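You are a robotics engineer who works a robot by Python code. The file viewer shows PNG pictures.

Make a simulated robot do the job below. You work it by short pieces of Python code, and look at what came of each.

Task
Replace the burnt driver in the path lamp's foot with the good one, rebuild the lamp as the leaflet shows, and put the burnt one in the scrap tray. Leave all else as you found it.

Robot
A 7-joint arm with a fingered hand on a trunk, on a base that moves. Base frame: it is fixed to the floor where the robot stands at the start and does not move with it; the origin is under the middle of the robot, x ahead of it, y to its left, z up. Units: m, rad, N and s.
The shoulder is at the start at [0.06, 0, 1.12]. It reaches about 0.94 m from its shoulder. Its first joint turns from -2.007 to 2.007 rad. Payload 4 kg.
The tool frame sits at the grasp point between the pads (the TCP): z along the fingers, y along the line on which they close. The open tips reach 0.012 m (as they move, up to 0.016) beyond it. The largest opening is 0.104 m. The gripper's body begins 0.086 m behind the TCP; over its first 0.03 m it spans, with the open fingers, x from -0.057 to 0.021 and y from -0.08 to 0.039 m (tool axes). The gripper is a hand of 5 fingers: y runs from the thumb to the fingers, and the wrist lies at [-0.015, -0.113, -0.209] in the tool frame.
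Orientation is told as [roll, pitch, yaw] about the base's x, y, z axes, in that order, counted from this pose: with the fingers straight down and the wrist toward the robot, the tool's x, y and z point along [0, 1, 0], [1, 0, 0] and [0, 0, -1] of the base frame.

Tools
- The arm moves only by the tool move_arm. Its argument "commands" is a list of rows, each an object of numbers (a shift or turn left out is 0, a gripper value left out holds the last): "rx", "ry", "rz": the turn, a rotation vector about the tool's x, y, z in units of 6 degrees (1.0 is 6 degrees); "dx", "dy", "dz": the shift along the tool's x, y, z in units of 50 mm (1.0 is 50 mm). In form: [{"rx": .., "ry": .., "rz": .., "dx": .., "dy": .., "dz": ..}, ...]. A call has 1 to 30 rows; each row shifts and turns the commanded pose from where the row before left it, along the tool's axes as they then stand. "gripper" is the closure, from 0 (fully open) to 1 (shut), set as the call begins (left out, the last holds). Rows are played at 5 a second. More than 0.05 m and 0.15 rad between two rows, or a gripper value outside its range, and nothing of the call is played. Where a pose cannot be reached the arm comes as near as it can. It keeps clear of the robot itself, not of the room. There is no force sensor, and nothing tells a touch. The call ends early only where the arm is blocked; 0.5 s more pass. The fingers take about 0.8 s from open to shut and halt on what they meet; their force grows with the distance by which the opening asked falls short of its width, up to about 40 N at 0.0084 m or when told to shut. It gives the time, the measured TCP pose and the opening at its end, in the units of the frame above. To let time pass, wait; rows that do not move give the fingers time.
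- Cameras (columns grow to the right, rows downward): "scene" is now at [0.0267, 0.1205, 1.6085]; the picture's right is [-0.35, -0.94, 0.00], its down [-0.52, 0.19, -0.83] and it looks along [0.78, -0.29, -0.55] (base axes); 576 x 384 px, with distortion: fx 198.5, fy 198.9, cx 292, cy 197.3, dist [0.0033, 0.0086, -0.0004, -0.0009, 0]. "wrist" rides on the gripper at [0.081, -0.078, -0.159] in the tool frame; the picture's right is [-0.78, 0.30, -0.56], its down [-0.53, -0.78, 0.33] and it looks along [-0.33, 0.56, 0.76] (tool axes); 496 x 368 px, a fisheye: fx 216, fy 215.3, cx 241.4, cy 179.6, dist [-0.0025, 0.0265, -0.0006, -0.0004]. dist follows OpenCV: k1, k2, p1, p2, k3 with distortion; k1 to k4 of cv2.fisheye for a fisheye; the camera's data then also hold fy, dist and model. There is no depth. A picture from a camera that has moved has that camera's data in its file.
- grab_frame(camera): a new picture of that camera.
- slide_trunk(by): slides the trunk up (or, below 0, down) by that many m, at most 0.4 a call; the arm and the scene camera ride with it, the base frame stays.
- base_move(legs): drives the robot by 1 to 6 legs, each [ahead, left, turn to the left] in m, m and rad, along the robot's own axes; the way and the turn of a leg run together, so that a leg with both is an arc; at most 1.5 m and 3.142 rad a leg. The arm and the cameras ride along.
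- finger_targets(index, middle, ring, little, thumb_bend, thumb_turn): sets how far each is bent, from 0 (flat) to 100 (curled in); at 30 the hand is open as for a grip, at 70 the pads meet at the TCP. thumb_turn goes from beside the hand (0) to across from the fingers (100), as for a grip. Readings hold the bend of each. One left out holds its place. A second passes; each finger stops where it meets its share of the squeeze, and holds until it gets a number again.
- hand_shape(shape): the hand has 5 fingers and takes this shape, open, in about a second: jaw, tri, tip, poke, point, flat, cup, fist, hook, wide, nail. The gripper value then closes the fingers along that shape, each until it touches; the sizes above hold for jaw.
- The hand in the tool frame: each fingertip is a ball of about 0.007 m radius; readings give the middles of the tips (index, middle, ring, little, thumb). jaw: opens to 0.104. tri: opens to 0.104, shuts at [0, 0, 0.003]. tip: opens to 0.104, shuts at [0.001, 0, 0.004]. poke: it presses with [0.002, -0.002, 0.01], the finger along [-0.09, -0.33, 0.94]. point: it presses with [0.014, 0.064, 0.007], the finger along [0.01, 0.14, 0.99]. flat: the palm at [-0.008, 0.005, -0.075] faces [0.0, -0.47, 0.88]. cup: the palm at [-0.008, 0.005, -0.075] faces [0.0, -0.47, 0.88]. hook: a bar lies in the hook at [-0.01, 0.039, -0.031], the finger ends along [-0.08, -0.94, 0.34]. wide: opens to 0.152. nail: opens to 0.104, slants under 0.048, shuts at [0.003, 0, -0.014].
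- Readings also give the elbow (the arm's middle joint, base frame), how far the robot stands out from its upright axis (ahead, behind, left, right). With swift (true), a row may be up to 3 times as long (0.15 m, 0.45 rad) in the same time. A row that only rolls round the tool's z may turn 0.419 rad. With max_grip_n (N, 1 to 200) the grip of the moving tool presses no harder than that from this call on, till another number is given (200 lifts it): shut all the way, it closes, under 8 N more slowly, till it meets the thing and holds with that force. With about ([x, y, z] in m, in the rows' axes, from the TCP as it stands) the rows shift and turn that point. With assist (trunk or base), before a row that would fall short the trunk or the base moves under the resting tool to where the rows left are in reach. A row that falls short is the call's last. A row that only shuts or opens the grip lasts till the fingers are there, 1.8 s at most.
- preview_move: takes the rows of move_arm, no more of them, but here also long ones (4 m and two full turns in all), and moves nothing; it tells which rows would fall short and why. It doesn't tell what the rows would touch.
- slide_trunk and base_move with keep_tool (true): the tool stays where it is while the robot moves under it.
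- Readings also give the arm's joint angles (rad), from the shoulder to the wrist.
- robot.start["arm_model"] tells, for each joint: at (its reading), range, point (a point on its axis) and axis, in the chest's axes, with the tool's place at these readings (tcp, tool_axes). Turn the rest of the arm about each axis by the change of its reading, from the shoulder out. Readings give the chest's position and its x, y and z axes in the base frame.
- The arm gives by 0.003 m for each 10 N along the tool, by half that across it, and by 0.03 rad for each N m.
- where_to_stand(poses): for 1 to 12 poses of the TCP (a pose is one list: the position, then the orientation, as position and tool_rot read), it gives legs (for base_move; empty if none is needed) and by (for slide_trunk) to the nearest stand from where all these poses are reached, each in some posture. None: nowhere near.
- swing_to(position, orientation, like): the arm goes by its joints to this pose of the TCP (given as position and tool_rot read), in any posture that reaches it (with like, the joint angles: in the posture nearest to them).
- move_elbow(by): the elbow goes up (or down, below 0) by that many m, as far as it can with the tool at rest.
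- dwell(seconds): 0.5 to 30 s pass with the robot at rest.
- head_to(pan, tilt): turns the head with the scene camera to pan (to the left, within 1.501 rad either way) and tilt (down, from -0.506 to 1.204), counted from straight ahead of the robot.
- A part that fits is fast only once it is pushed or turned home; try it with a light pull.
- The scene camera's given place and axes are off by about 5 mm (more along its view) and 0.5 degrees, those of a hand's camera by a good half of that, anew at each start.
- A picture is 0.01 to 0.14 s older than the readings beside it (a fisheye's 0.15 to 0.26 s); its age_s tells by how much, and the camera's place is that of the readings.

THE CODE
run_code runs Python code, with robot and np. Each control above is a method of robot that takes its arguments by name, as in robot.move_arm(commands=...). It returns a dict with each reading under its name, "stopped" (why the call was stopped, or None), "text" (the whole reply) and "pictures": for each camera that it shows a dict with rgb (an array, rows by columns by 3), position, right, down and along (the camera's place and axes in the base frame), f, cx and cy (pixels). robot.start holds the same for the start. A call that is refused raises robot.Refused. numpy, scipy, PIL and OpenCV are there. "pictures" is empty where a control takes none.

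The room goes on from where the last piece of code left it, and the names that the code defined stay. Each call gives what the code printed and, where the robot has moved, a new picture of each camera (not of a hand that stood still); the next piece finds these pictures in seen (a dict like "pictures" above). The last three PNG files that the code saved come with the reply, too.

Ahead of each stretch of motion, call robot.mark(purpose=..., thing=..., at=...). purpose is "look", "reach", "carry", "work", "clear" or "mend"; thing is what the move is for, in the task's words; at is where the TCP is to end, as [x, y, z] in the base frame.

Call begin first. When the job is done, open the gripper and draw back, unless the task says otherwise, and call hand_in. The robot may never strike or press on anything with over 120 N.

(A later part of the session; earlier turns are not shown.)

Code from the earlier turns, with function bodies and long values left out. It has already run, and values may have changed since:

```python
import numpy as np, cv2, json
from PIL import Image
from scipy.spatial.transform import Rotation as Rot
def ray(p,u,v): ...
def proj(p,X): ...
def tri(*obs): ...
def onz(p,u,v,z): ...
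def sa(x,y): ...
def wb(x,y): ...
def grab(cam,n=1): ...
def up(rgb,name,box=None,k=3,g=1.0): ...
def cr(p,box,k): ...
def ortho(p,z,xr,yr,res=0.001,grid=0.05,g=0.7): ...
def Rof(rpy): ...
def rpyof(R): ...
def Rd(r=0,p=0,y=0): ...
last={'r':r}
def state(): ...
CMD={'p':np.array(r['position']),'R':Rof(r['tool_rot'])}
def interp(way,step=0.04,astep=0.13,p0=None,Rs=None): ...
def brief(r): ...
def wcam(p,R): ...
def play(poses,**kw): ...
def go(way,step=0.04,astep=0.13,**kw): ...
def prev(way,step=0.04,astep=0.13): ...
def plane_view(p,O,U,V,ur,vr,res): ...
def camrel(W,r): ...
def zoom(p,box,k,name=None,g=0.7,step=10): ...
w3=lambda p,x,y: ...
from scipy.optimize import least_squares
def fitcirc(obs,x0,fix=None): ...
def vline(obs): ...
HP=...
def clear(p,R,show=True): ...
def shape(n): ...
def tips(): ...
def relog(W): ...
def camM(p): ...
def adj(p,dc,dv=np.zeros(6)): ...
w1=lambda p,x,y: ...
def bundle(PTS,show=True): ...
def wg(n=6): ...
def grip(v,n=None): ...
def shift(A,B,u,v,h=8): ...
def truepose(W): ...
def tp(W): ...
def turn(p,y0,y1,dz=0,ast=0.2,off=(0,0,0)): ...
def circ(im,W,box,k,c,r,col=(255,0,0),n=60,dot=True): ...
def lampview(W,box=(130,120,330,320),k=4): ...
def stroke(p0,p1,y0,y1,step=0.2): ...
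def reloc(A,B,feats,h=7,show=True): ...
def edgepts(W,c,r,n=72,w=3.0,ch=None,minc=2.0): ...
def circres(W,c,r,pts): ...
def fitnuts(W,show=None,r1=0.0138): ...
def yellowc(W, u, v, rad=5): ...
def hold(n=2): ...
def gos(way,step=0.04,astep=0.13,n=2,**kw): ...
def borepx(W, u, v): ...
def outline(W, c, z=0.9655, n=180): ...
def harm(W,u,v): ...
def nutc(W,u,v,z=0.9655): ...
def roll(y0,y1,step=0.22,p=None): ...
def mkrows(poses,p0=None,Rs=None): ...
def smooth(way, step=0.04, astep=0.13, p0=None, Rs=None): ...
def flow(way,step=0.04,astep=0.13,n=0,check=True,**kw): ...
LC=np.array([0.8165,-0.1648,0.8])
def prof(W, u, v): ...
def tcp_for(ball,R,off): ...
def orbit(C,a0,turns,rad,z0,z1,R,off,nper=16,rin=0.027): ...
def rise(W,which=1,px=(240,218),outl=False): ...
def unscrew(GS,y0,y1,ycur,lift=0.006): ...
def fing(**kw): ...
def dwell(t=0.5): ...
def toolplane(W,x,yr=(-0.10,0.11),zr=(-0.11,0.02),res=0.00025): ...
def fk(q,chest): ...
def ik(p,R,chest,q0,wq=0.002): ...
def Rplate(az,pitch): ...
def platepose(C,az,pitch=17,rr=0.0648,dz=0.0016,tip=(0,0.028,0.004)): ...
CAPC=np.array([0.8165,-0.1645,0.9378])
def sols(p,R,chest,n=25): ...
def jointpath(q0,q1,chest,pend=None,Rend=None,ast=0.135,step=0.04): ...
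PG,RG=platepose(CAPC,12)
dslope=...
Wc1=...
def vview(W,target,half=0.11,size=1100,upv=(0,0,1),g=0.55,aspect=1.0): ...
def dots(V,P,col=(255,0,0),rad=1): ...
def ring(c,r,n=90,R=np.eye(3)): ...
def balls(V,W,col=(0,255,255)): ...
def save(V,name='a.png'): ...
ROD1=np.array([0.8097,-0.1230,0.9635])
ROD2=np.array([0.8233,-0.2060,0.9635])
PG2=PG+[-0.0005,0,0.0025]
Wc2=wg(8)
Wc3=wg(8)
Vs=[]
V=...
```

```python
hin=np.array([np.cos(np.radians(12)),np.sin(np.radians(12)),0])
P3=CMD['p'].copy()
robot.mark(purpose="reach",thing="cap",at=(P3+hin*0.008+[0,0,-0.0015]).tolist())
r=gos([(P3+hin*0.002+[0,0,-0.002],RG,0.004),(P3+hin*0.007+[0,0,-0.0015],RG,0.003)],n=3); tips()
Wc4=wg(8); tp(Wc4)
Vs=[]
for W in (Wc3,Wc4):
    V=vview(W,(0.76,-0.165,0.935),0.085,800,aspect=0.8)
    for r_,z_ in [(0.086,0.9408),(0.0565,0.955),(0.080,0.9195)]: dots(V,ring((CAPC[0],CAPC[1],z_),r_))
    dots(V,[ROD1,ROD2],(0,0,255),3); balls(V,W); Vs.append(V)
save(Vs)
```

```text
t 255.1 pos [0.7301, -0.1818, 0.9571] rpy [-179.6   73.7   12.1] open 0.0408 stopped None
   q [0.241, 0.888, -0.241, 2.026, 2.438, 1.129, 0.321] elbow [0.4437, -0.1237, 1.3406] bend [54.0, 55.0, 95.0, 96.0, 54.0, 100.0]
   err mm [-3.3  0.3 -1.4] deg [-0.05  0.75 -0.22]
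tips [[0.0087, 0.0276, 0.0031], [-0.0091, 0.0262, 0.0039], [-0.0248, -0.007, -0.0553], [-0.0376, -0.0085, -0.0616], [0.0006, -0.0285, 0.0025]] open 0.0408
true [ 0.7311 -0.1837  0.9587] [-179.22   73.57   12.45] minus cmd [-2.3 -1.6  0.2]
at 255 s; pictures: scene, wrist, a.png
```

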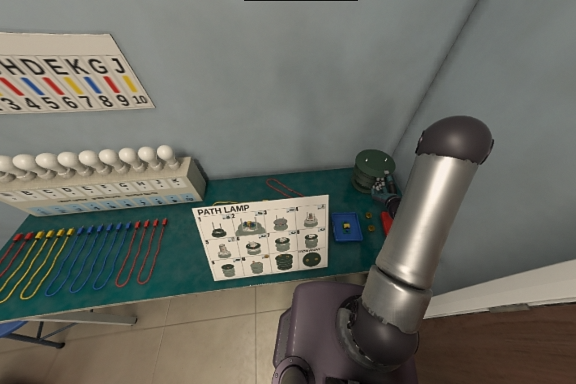

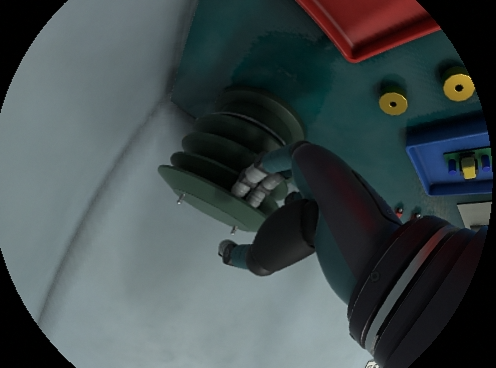

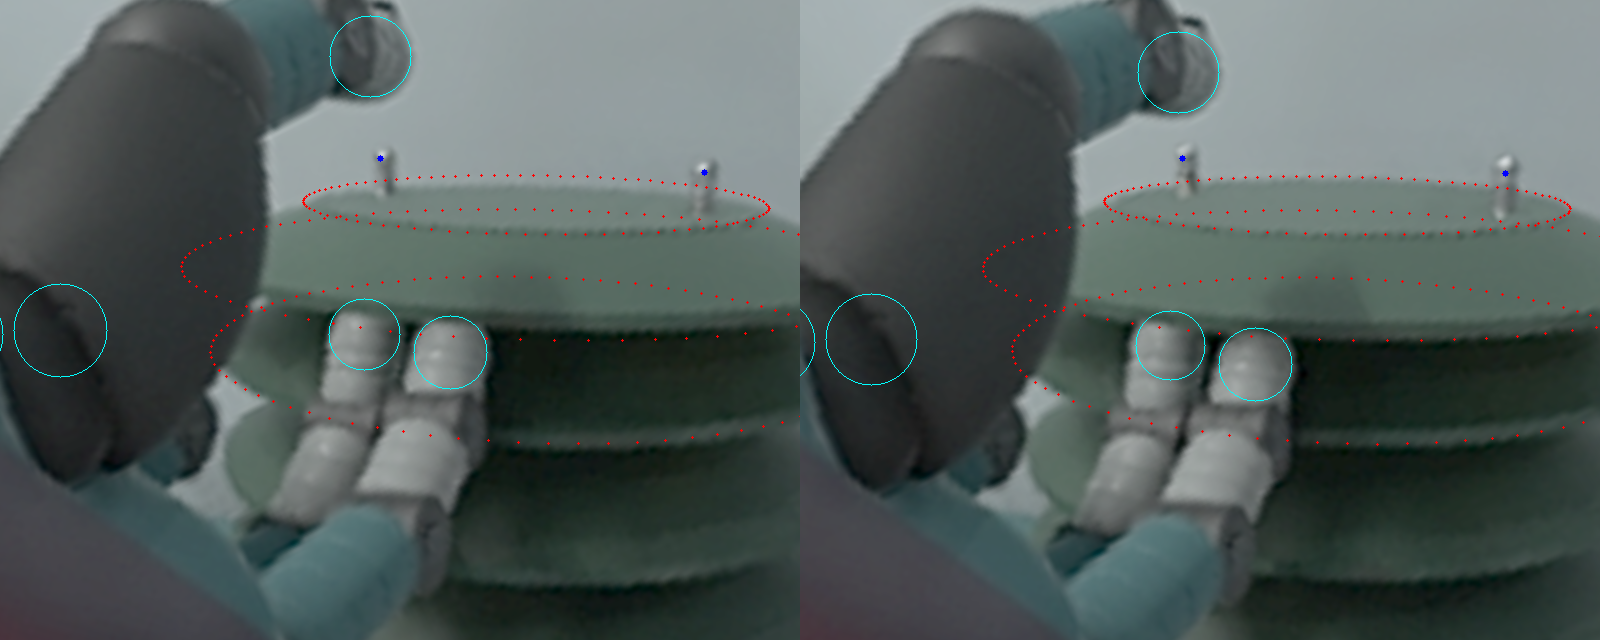

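```python
def tipose(T,az,pitch,tip): 
    R=Rplate(az,pitch); return np.array(T)-R@np.array(tip),R
CAPC=np.array([0.8165,-0.1645,0.9405])
def capT(r,z,C=CAPC,az=12): 
    a=np.radians(az); return np.array([C[0]-r*np.cos(a),C[1]-r*np.sin(a),z])
pA,RA=tipose(capT(0.112,0.922),12,0,(0,0.035,0.004))
robot.mark(purpose="mend",thing="cap",at=pA.tolist())
r=flow([(CMD['p']-hin*0.015+[0,0,-0.002],RG,0.01),(pA,RA,0.02)])
fing(index=48,middle=48,thumb_bend=84,thumb_turn=100)
dwell(0.5)
Wc5=wg(8); tp(Wc5)
V=vview(Wc5,(0.76,-0.165,0.935),0.11,1200,aspect=0.8); balls(V,Wc5)
for r_,z_ in [(0.086,0.9408),(0.0565,0.955),(0.080,0.9195)]: dots(V,ring((CAPC[0],CAPC[1],z_),r_))
save(V)
```

```text
t 256.5 pos [0.7043, -0.1879, 0.9574] rpy [-163.2   89.5   28.6] open 0.0413 stopped None
   q [0.206, 0.696, -0.295, 2.084, 2.183, 0.796, 0.534] elbow [0.4014, -0.104, 1.3894] bend [54.0, 54.0, 95.0, 96.0, 54.0, 100.0]
   err mm [1.3 0.7 0.4] deg [ 0.24 -0.44 -0.23]
bend [48.0, 48.0, 95.0, 96.0, 83.0, 100.0] open 0.009 
  tips [[0.0062, 0.0363, 0.0048], [-0.0114, 0.0359, 0.0036], [-0.0248, -0.007, -0.0553], [-0.0357, -0.0075, -0.0622], [0.0054, 0.0163, -0.0105]] 
  span [0.0252 0.0294 0.0588 0.0702]
bend [48.0, 48.0, 95.0, 96.0, 84.0, 100.0] open 0.0086 
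  tips [[0.0062, 0.0363, 0.0048], [-0.0114, 0.0359, 0.0036], [-0.0248, -0.007, -0.0553], [-0.0357, -0.0075, -0.0622], [0.0065, 0.0175, -0.0106]] 
  span [0.0243 0.0293 0.0598 0.0712]
true [ 0.7055 -0.189   0.9582] [-162.97   89.56   28.93] minus cmd [ 2.5 -0.4  1.2]
at 258 s; pictures: scene, wrist, a.png
```

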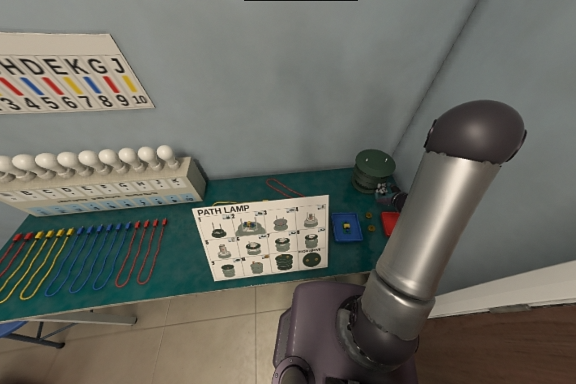

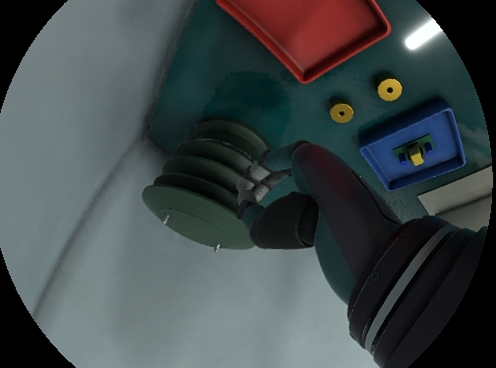

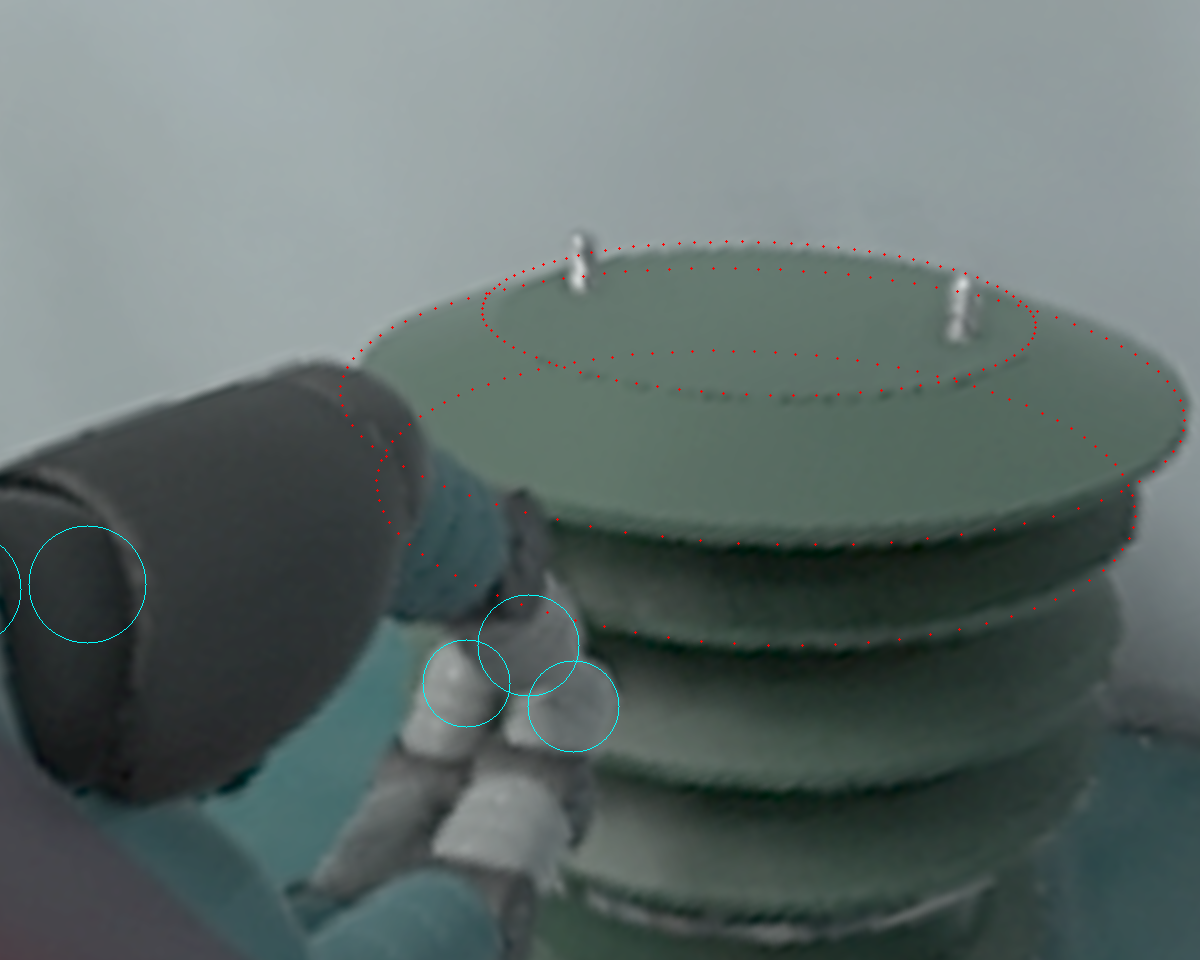

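```python
def capgrip(C,az,r_b=0.066,dz=-0.0018,theta=-6,twist=20,tip=(0.0062,0.0375,0.0045),back=0.0):
    a=np.radians(az); h=np.array([np.cos(a),np.sin(a),0]); sl=np.radians(24)
    nrm=-h*np.sin(sl)+np.array([0,0,np.cos(sl)]); sdir=h*np.cos(sl)+np.array([0,0,np.sin(sl)])
    Rt=Rot.from_rotvec(-np.radians(twist)*nrm).as_matrix()
    R=Rt@Rplate(az,theta); T=np.array(C)-h*r_b+[0,0,dz]
    d=Rot.from_rotvec(-np.radians(twist/2)*nrm).as_matrix()@sdir
    return T-R@np.array(tip)-d*back,R
CAPC=np.array([0.8165,-0.1648,0.9408])
pB,RB=capgrip(CAPC,25,back=0.035); pC,_=capgrip(CAPC,25,back=0.014); pD,_=capgrip(CAPC,25)
print(pB,RB.round(2)); print([(RB.T@(CAPC-pD)).round(3)])
robot.mark(purpose="reach",thing="cap",at=pD.tolist())
fing(index=47,middle=47,thumb_bend=86)
r=gos([(pB,RB,0.02),(pC,RB,0.008)],n=3); tips()
Wc6=wg(8); tp(Wc6)
def capview(W,t=(0.76,-0.175,0.935),half=0.11,size=1200,C=None):
    C=CAPC if C is None else C
    V=vview(W,t,half,size,aspect=0.8); balls(V,W)
    for r_,z_ in [(0.086,0),(0.0565,0.0142)]: dots(V,ring(C+[0,0,z_],r_))
    if C is CAPC: dots(V,ring(C+[0,0,-0.0213],0.08))
    return V
save(capview(Wc6))
```

```text
[ 0.72577229 -0.1995778   0.96324361] [[ 0.11 -0.14  0.98]
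 [-0.98  0.12  0.13]
 [-0.14 -0.98 -0.13]]
[array([-0.015,  0.031,  0.067])]
bend [47.0, 47.0, 95.0, 96.0, 86.0, 100.0] open 0.0082 
  tips [[0.0062, 0.0363, 0.0048], [-0.0109, 0.0375, 0.0037], [-0.0248, -0.007, -0.0553], [-0.0357, -0.0075, -0.0622], [0.0056, 0.0208, -0.0134]] 
  span [0.0239 0.029  0.0588 0.0699]
t 260.4 pos [0.7464, -0.1937, 0.9707] rpy [-48.3  79.2 139.2] open 0.0083 stopped None
   q [0.202, 0.649, -0.25, 1.909, 1.805, 0.588, 1.112] elbow [0.3904, -0.1054, 1.3977] bend [47.0, 47.0, 95.0, 96.0, 86.0, 100.0]
   err mm [ 2.   1.2 -1. ] deg [ 0.03 -0.09  0.35]
tips [[0.0062, 0.0363, 0.0048], [-0.0109, 0.0375, 0.0037], [-0.0248, -0.007, -0.0553], [-0.0357, -0.0075, -0.0622], [0.0056, 0.0208, -0.0134]] open 0.0083
true [ 0.7458 -0.1941  0.9732] [-48.53  79.19 138.69] minus cmd [1.3 0.8 1.6]
at 260 s; pictures: scene, wrist, a.png
```

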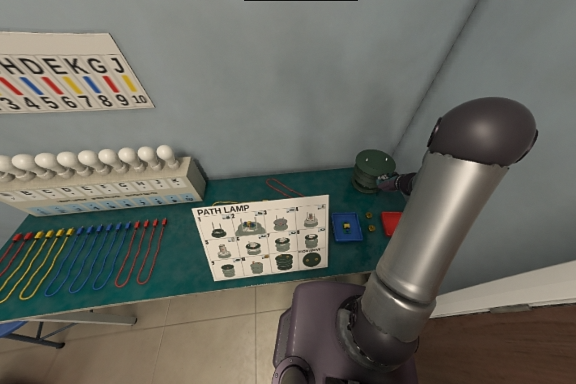

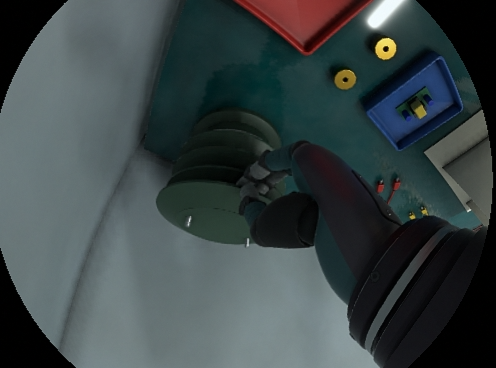

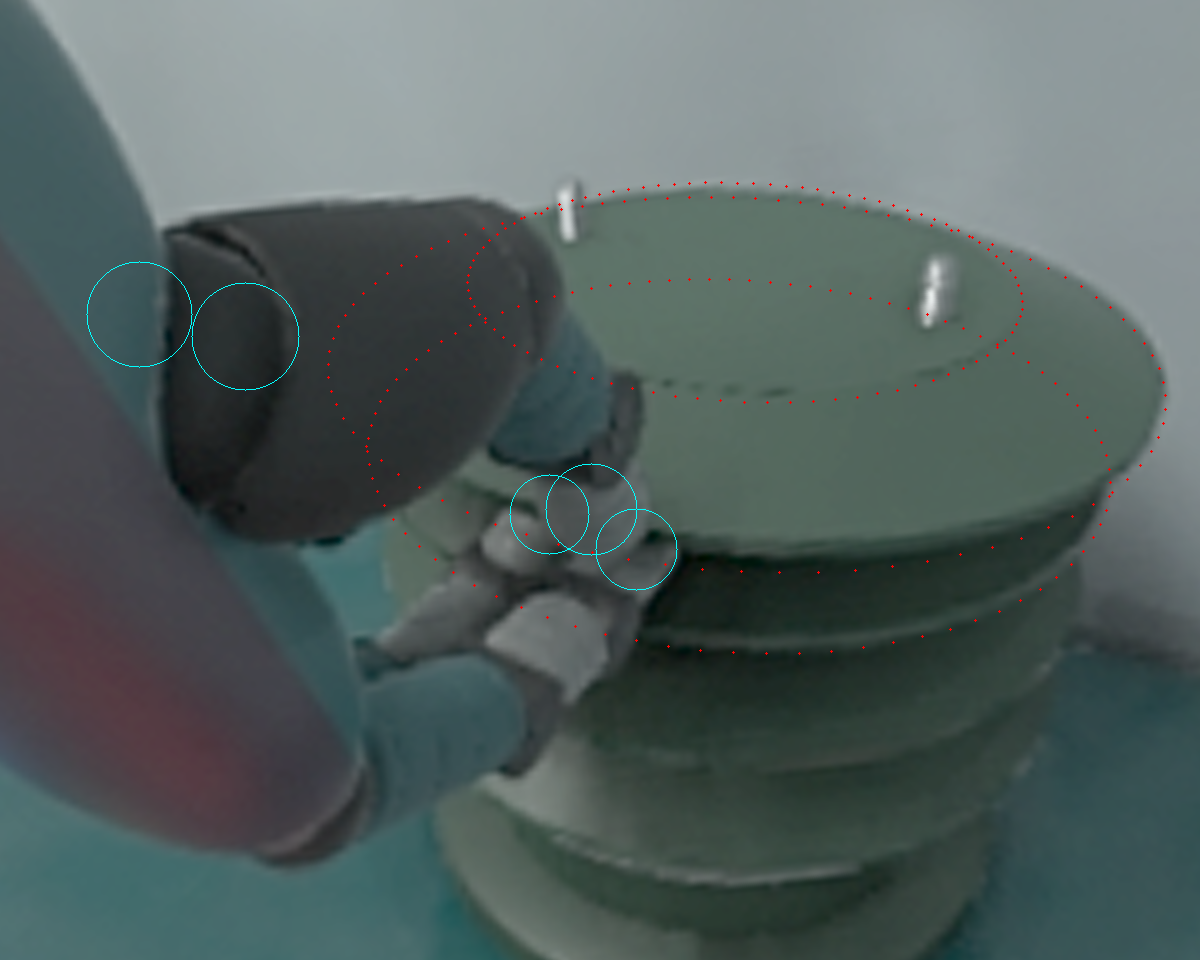

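```python
import inspect
print(CMD, CAPC, RB)
W=wg(3)
from PIL import Image
Image.fromarray(W['rgb'].astype(np.uint8)).resize((992,736),Image.LANCZOS).save('w.png')
S=grab('scene',3)
Image.fromarray(S['rgb'].astype(np.uint8)).resize((1152,768),Image.LANCZOS).save('s.png')
```

```text
{'p': array([ 0.74443629, -0.19489823,  0.97165531]), 'R': array([[ 0.11395453, -0.14204109,  0.98327956],
       [-0.98369822,  0.12245389,  0.13169231],
       [-0.13911212, -0.98225728, -0.12577139]])} [ 0.8165 -0.1648  0.9408] [[ 0.11395453 -0.14204109  0.98327956]
 [-0.98369822  0.12245389  0.13169231]
 [-0.13911212 -0.98225728 -0.12577139]]
at 260 s; pictures: w.png, s.png
```

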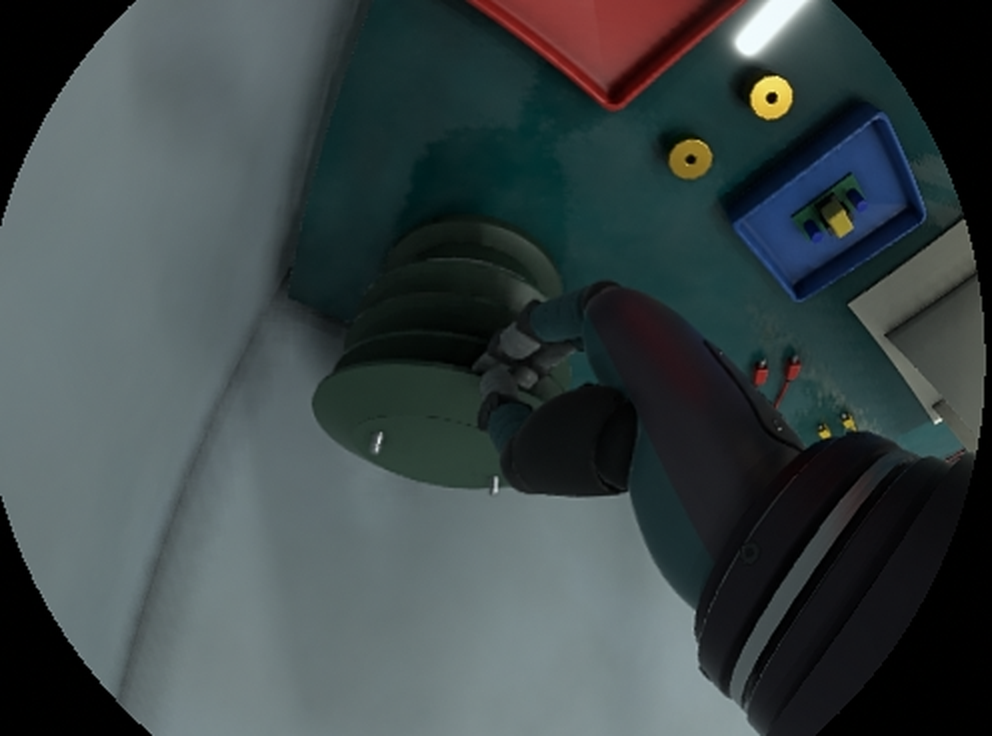

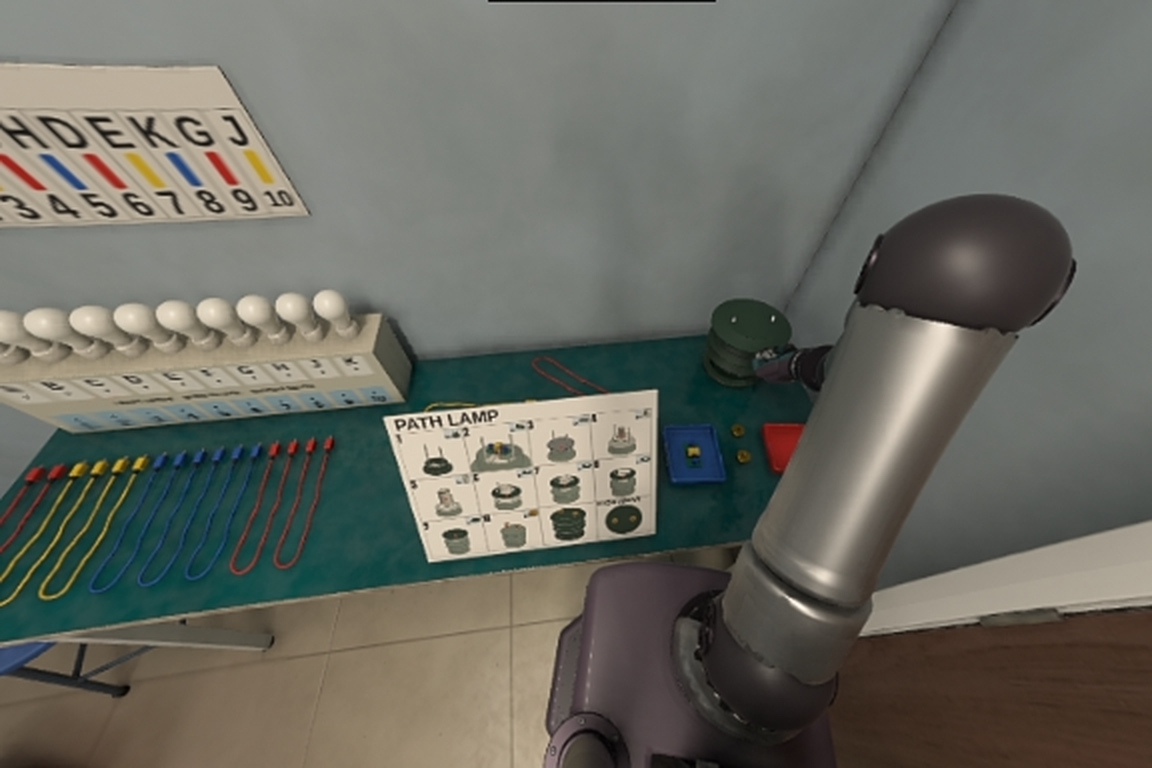

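```python
V=capview(W,half=0.11); save(V,'a.png') if 'save' in globals() else None
print(last['r']['text'])
print(HP)
```

```text
time_s: 260.4
position: [0.7464, -0.1937, 0.9707]
tool_rot: [-0.843, 1.383, 2.429]
opening: 0.0083
shape: fingers
bend: [47.0, 47.0, 95.0, 96.0, 86.0, 100.0]
fingertips: [[0.0062, 0.0363, 0.0048], [-0.0109, 0.0375, 0.0037], [-0.0248, -0.007, -0.0553], [-0.0357, -0.0075, -0.0622], [0.0056, 0.0208, -0.0134]]
joint angles: [0.202, 0.649, -0.25, 1.909, 1.805, 0.588, 1.112]
elbow: [0.3904, -0.1054, 1.3977]
joints allow a turn about the tool's z of: [4.363, -1.047]
trunk travel left (down, up): [-0.7, 0.29]
robot x, y, heading: [0.1228, -0.0606, 0.001]
stands out: [0.634, 0.276, 0.276, 0.276]
chest position: [0.1224, -0.0607, 1.1184]
chest axes: [[1.0, 0.0, -0.0015], [0.0, 1.0, -0.0002], [0.0015, 0.0002, 1.0]]
head pan, tilt: [0.15, 0.951]
[((0.006, 0.059, 0.003), 0.012), ((-0.043, 0.057, -0.019), 0.012), ((-0.028, 0.06, 0), 0.012), ((0, -0.06, 0.002), 0.012), ((0.006, 0.055, -0.05), 0.016), ((-0.045, 0.05, -0.06), 0.016), ((0.081, -0.078, -0.159), 0.035), ((-0.015, -0.113, -0.209), 0.046), ((-0.015, -0.06, -0.14), 0.05)]
at 260 s; pictures: a.png
```

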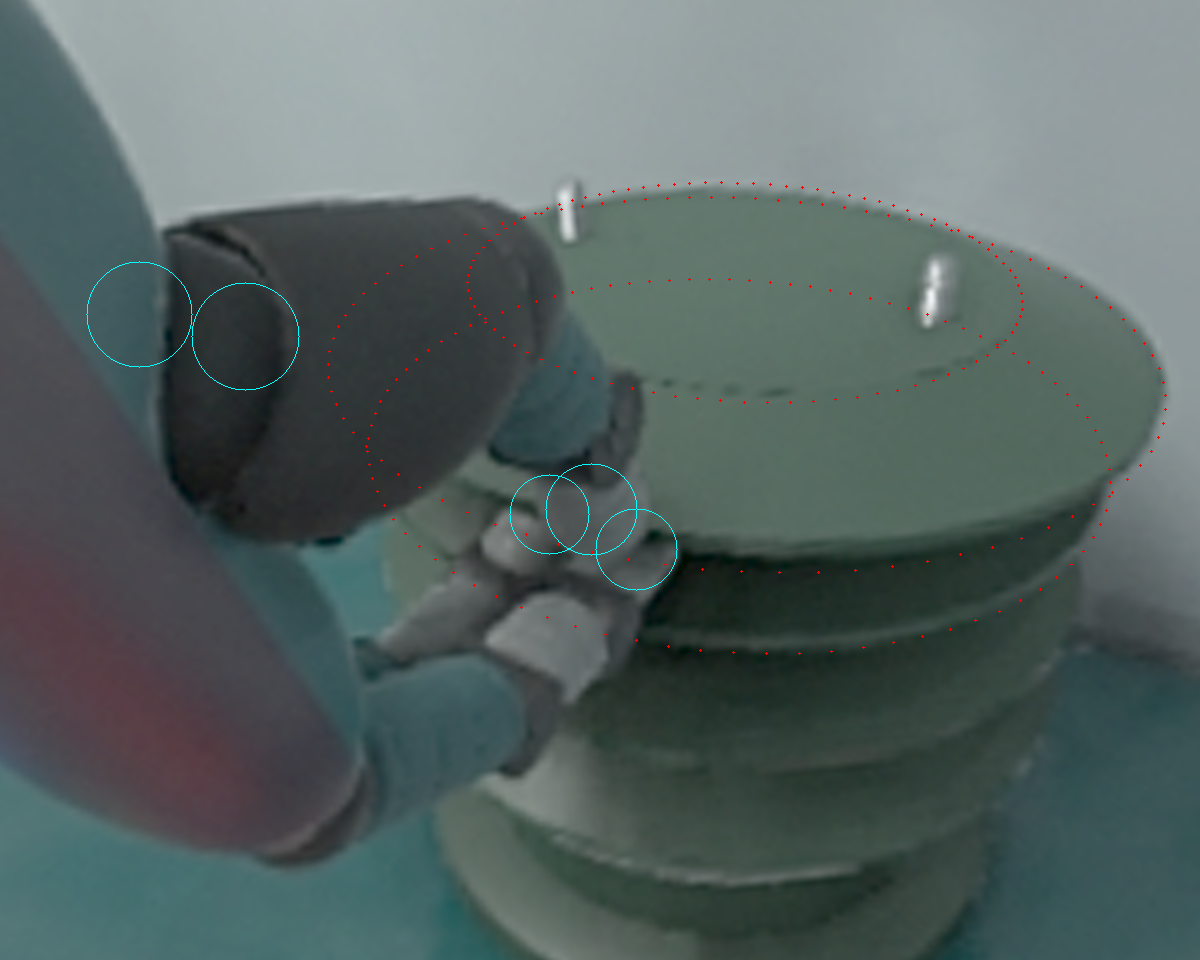

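```python
pD=capgrip(CAPC,25)[0]
robot.mark(purpose='reach',thing='lamp cap',at=pD.tolist())
gos([(pD,RB)],step=0.005,n=3)
W=wg(5); tp(W); tips()
V=capview(W,half=0.11); save(V,'a.png')
```

```text
t 261.7 pos [0.757, -0.1919, 0.9767] rpy [-48.3  79.2 139.1] open 0.0081 stopped None
   q [0.194, 0.653, -0.244, 1.876, 1.77, 0.571, 1.166] elbow [0.3923, -0.0989, 1.3969] bend [47.0, 47.0, 95.0, 96.0, 86.0, 100.0]
   err mm [ 0.1 -0.1 -0.6] deg [ 0.03 -0.09  0.29]
true [ 0.7589 -0.1927  0.9772] [-48.65  79.23 138.54] minus cmd [ 2.  -0.9 -0.1]
tips [[0.0051, 0.0373, 0.0043], [-0.0109, 0.0375, 0.0037], [-0.0248, -0.007, -0.0553], [-0.0357, -0.0075, -0.0622], [0.0056, 0.0208, -0.0134]] open 0.0081
at 262 s; pictures: scene, wrist, a.png
```

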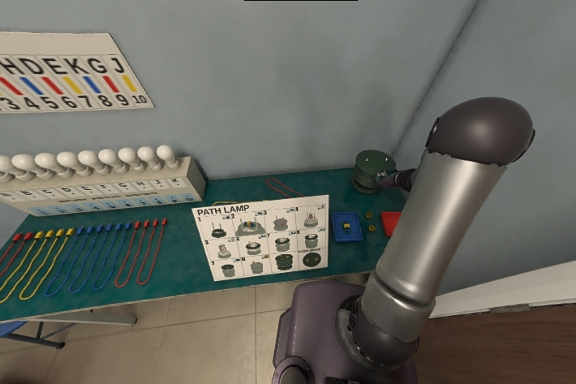

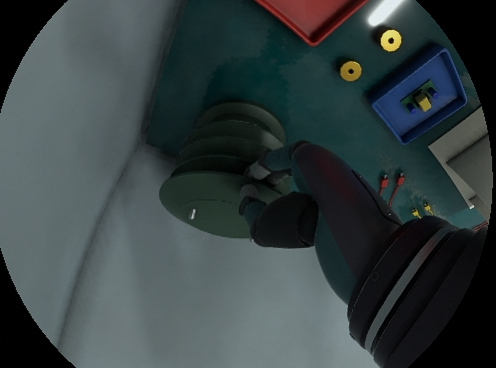

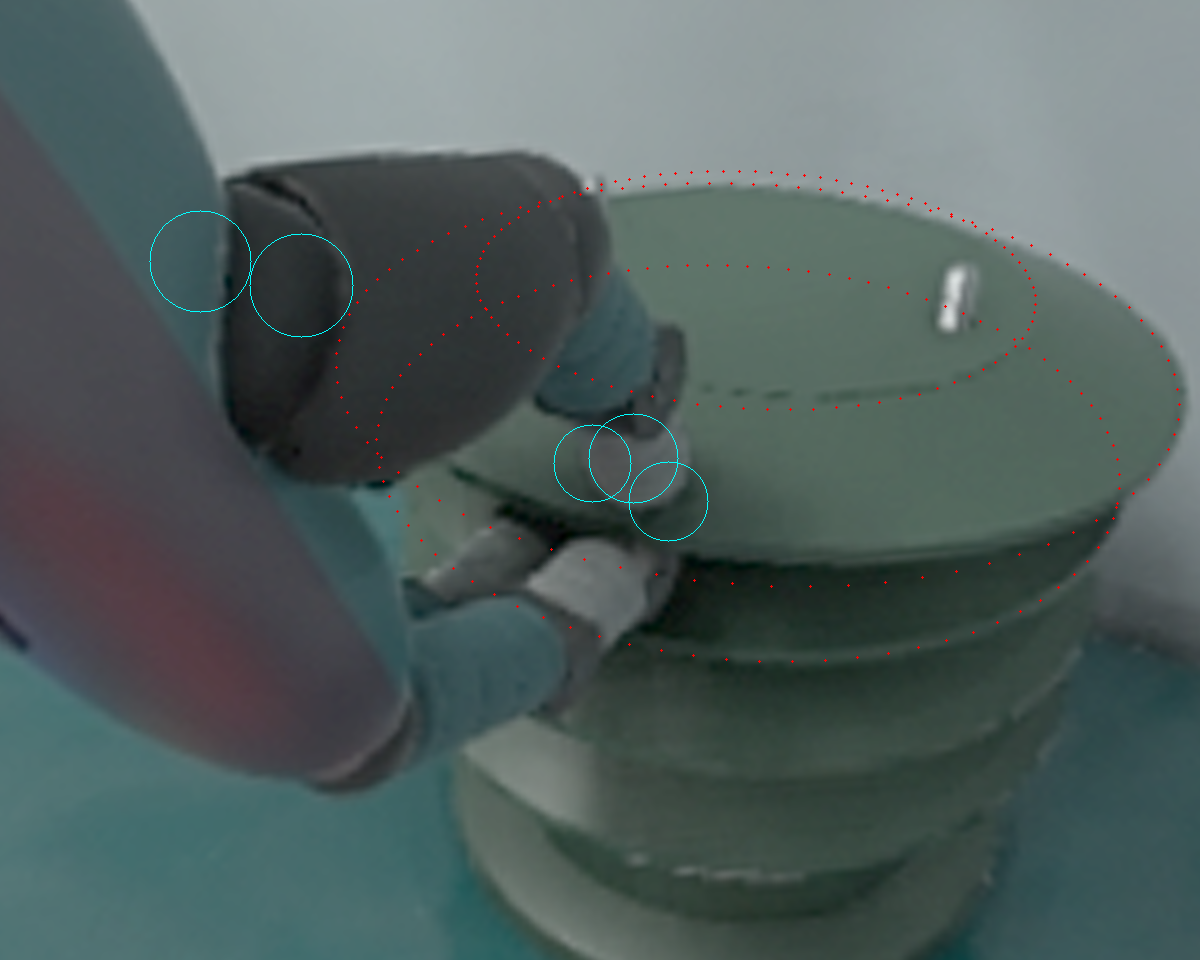

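```python
p,R=truepose(W)
for nm,f in zip('imrlt',last['r']['fingertips']):
    X=p+R@np.array(f); d=X-CAPC; r=np.hypot(*d[:2]); zs=0.002+(0.086-r)*np.tan(np.radians(24))
    print(nm,X.round(4),'r',r.round(4),'az',np.degrees(np.arctan2(d[1],d[0])).round(1),'dz',d[2].round(4),'above skirt top (normal)',((d[2]-zs)*np.cos(np.radians(24))).round(4))
V=vview(W,(0.76,-0.185,0.94),0.05,1200,aspect=0.8); save(V,'a.png')
V=vview(W,(0.80,-0.19,0.94),0.11,1300,aspect=0.7); save(V,'b.png')
```

```text
i [ 0.7585 -0.1925  0.9393] r 0.0643 az -154.4 dz -0.0015 above skirt top (normal) -0.012
m [ 0.756  -0.1769  0.9414] r 0.0617 az -168.7 dz 0.0006 above skirt top (normal) -0.0111
r [ 0.7026 -0.1765  0.9944] r 0.1145 az -174.1 dz 0.0536 above skirt top (normal) 0.0587
l [ 0.6947 -0.1668  0.9973] r 0.1218 az -179.1 dz 0.0565 above skirt top (normal) 0.0643
t [ 0.7435 -0.1974  0.9576] r 0.08 az -155.9 dz 0.0168 above skirt top (normal) 0.0111
at 262 s; pictures: a.png, b.png
```

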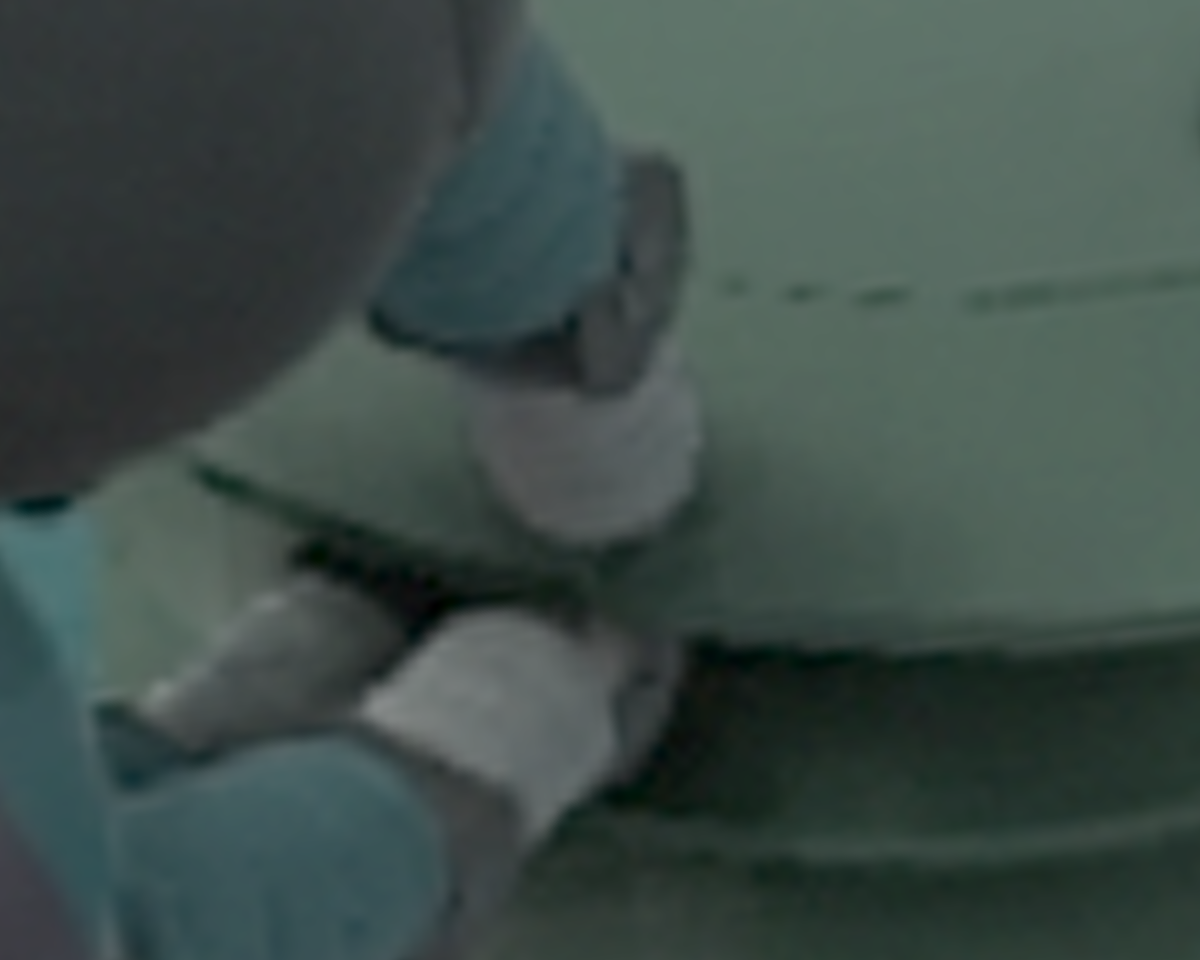

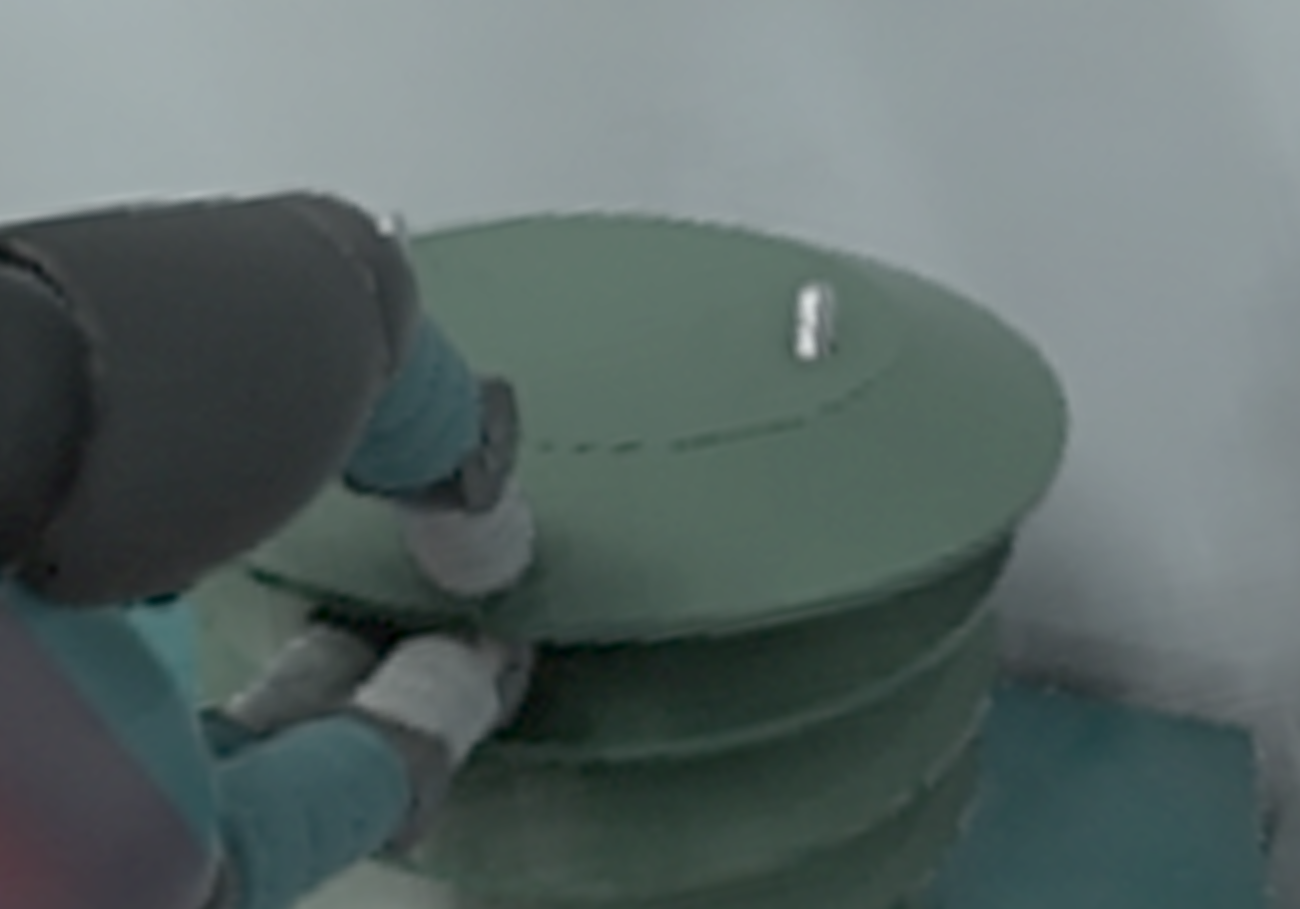

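```python
Wcap0=W
robot.mark(purpose='reach',thing='lamp cap',at=pD.tolist())
fing(index=58,middle=58)
W=wg(5); tp(W)
V=capview(W,half=0.11); save(V,'a.png')
```

```text
bend [54.0, 53.0, 95.0, 96.0, 85.0, 100.0] open 0.0016 
  tips [[0.0068, 0.0266, 0.0036], [-0.0111, 0.0279, 0.0048], [-0.0248, -0.007, -0.0553], [-0.0357, -0.0075, -0.0622], [0.0064, 0.0186, -0.0097]] 
  span [0.0155 0.0246 0.0609 0.0722]
true [ 0.7574 -0.1918  0.9765] [-46.51  79.08 140.59] minus cmd [ 0.6 -0.1 -0.8]
at 263 s; pictures: scene, wrist, a.png
```

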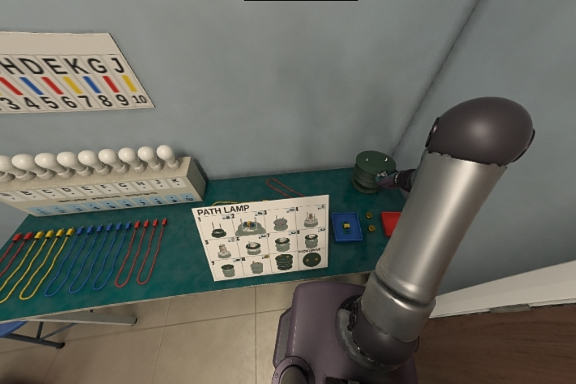

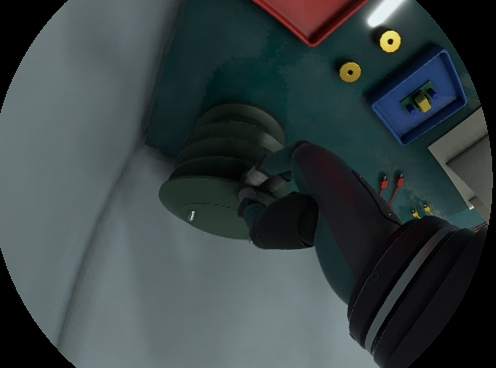

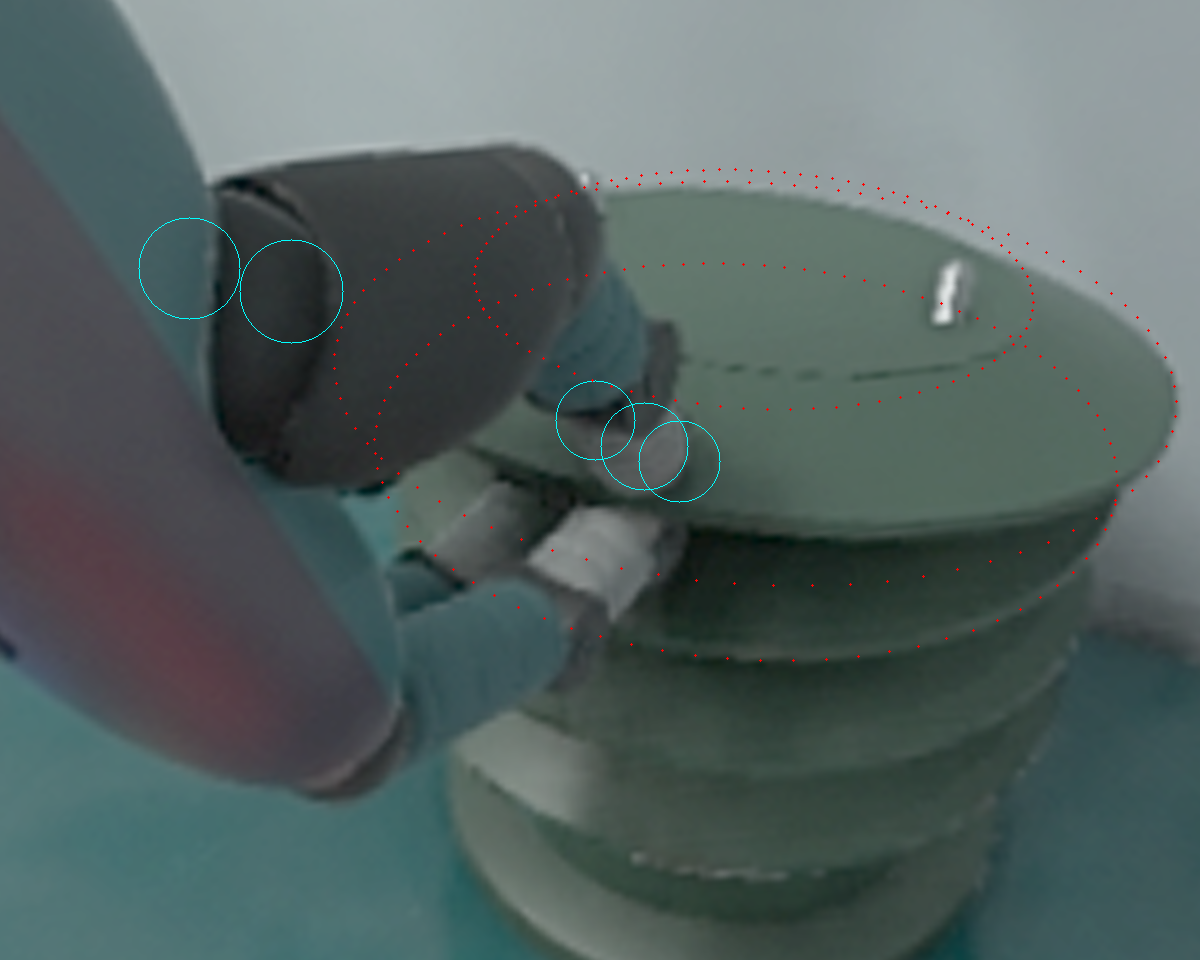

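```python
def ring3(c,r,n_,N=360):
    n_=np.array(n_,float)/np.linalg.norm(n_); Rr=Rot.align_vectors([n_],[[0,0,1]])[0].as_matrix()
    return ring(c,r,N,Rr)
def res3(V,P,pts):
    uv=proj(V,np.vstack([P,P[:1]])); pts=np.array(pts,float)
    d=pts[:,None,:]-uv[None,:-1,:]; j=np.argmin((d**2).sum(2),1); t=uv[j+1]-uv[j]; t/=np.linalg.norm(t,axis=1)[:,None]
    e=pts-uv[j]; return e[:,0]*t[:,1]-e[:,1]*t[:,0]
def snap(V,pts,w=10,s=2.0):
    # pts: (u,v,du,dv) search for the strongest edge along the direction
    img=cv2.GaussianBlur(V['rgb'].astype(np.float32),(0,0),s); out=[]
    for u,v,du,dv in pts:
        n_=np.hypot(du,dv); ss=np.arange(-w,w+.1,0.5); P=np.stack([u+ss*du/n_,v+ss*dv/n_],1).astype(np.float32)
        pr=cv2.remap(img,P[:,0][None],P[:,1][None],cv2.INTER_LINEAR)[0]; g=np.linalg.norm(pr[4:]-pr[:-4],axis=1); out.append(P[2+g.argmax()])
    return np.array(out)
V0=vview(W,(0.76,-0.175,0.935),0.11,1200,aspect=0.8)
rimlo=snap(V0,[(720,527,0,1),(790,535,0,1),(860,540,0,1),(940,537,0,1),(1020,526,0,1),(1090,503,.4,1),(1145,470,1,1),(1176,410,1,0),(520,470,-.4,1),(570,490,-.4,1)],8)
rimup=snap(V0,[(1160,355,1,-.6),(1110,310,.7,-1),(1050,275,.5,-1)],8)
topfar=snap(V0,[(640,192,0,1),(700,186,0,1),(770,190,0,1),(840,202,0,1),(900,219,.3,-1)],8)
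topnear=np.array([(733,369),(768,373),(807,376),(870,377),(920,372),(985,357)])
def capres(x):
    n_=np.array([x[3],x[4],1]); n_=n_/np.linalg.norm(n_); c=x[:3]
    return np.r_[res3(V0,ring3(c,0.086,n_),rimlo),res3(V0,ring3(c+0.002*n_,0.086,n_),rimup),res3(V0,ring3(c+0.0142*n_,0.0565,n_),np.vstack([topfar,topnear])),(c[:2]+0.0142*n_[:2]-LC[:2])*2000]
so=least_squares(capres,np.r_[CAPC,0.1,0],x_scale=[.001,.001,.001,.01,.01]); x=so.x
print(x.round(4),so.fun.round(1)); n_=np.array([x[3],x[4],1]); n_/=np.linalg.norm(n_); print('tilt',np.degrees(np.arccos(n_[2])),'az',np.degrees(np.arctan2(n_[1],n_[0])))
dots(V0,ring3(x[:3],0.086,n_,120)); dots(V0,ring3(x[:3]+0.0142*n_,0.0565,n_,90)); dots(V0,[[ROD1[0],ROD1[1],z] for z in (0.955,0.96,0.965)]+[[ROD2[0],ROD2[1],z] for z in (0.955,0.96,0.965)],(0,0,255),2); save(V0,'a.png')
```

```text
[ 0.8204 -0.1649  0.9399  0.1215  0.0113] [-2.6 -3.3 -3.5  2.7  0.9 -0.1  4.   1.3  9.9  7.4 -1.7 -2.  -3.7  2.3
  2.2 -1.7  0.5  2.  -3.9 -3.4 -3.1 -2.7 -0.9  1.3 11.2  0.2]
tilt 6.958416811259743 az 5.327517026614848
at 263 s; pictures: a.png
```

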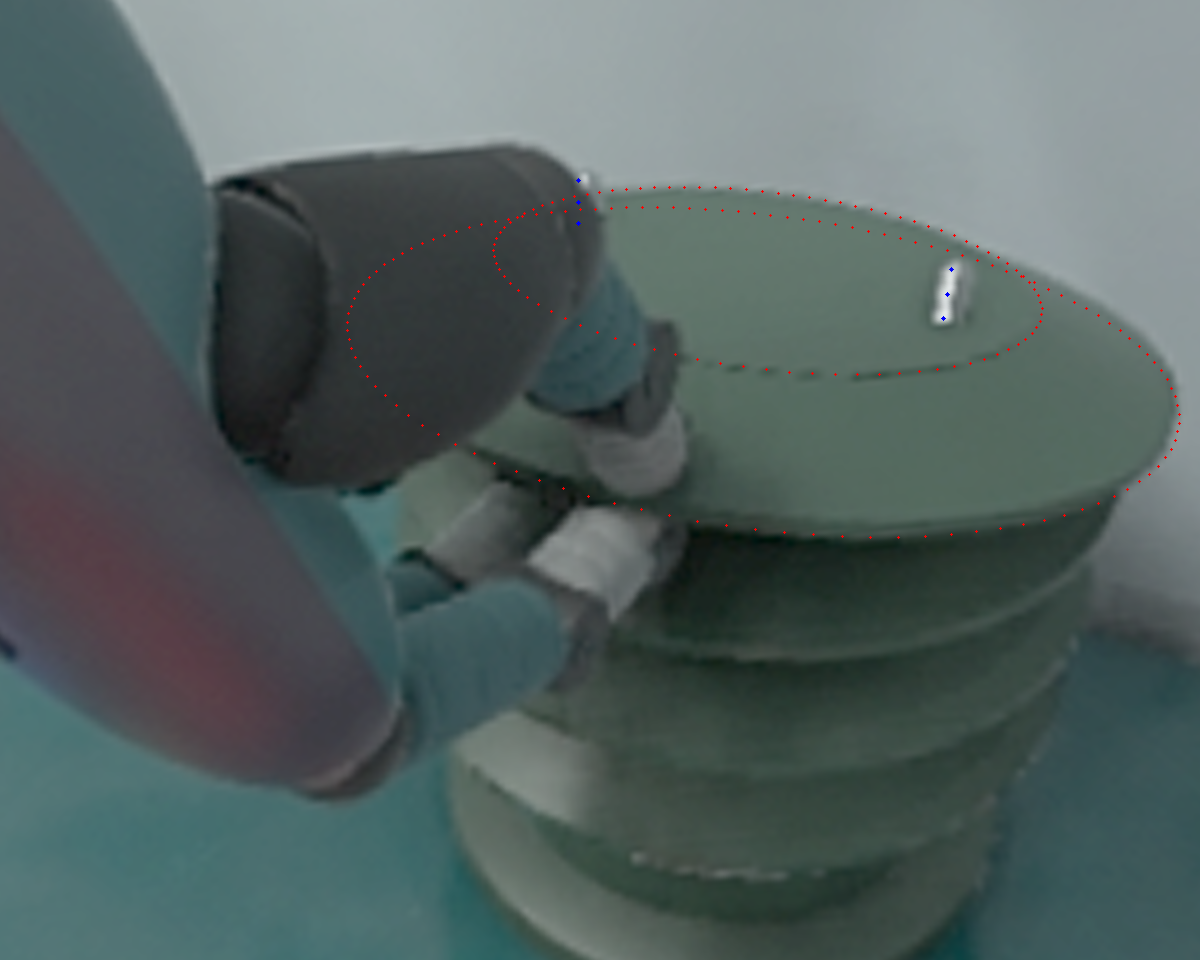

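```python
axr=np.array([np.cos(np.radians(99.5)),np.sin(np.radians(99.5)),0])
def turn_about(p,R,piv,rv,shift=(0,0,0)):
    Q=Rot.from_rotvec(rv).as_matrix(); return np.array(piv)+Q@(np.array(p)-np.array(piv))+np.array(shift,float),Q@R
piv=np.array([LC[0],LC[1],0.954])
print(Rot.from_rotvec(-np.radians(7)*axr).apply(n_))
ps=[turn_about(pD,RB,piv,-np.radians(7)*axr*f,(0,0,0.010*f)) for f in np.linspace(0,1,5)[1:]]
print(ps[-1][0], robot.preview_move(commands=mkrows(ps))['text'])
robot.mark(purpose='carry',thing='lamp cap',at=ps[-1][0].tolist())
play(ps+[ps[-1]]*3)
W=wg(5); tp(W); tips()
V=capview(W,half=0.11,C=CAPC+[0,0,0.010]); save(V,'a.png')
```

```text
[ 4.24698909e-04 -8.86620223e-03  9.99960604e-01]
[ 0.75454781 -0.19216861  0.97938073] every row is in reach
fingertips at the last pose, as now bent (base frame): [[0.759, -0.194, 0.951], [0.758, -0.176, 0.953], [0.697, -0.175, 0.989], [0.689, -0.165, 0.992], [0.746, -0.196, 0.959]]
t 264.3 pos [0.753, -0.19, 0.9761] rpy [-84.3  82.  103.3] open 0.0016 stopped None
   q [0.215, 0.679, -0.239, 1.93, 2.025, 0.67, 0.897] elbow [0.3953, -0.1086, 1.3917] bend [54.0, 53.0, 95.0, 96.0, 81.0, 100.0]
   err mm [-1.5  2.2 -3.3] deg [-0.45  0.51  0.  ]
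true [ 0.7561 -0.1926  0.9775] [-84.01  82.02 103.47] minus cmd [ 1.6 -0.4 -1.9]
tips [[0.0078, 0.028, 0.0051], [-0.0111, 0.0279, 0.0048], [-0.0248, -0.007, -0.0553], [-0.0357, -0.0075, -0.0622], [0.0063, 0.0188, -0.0089]] open 0.0016
at 264 s; pictures: scene, wrist, a.png
```

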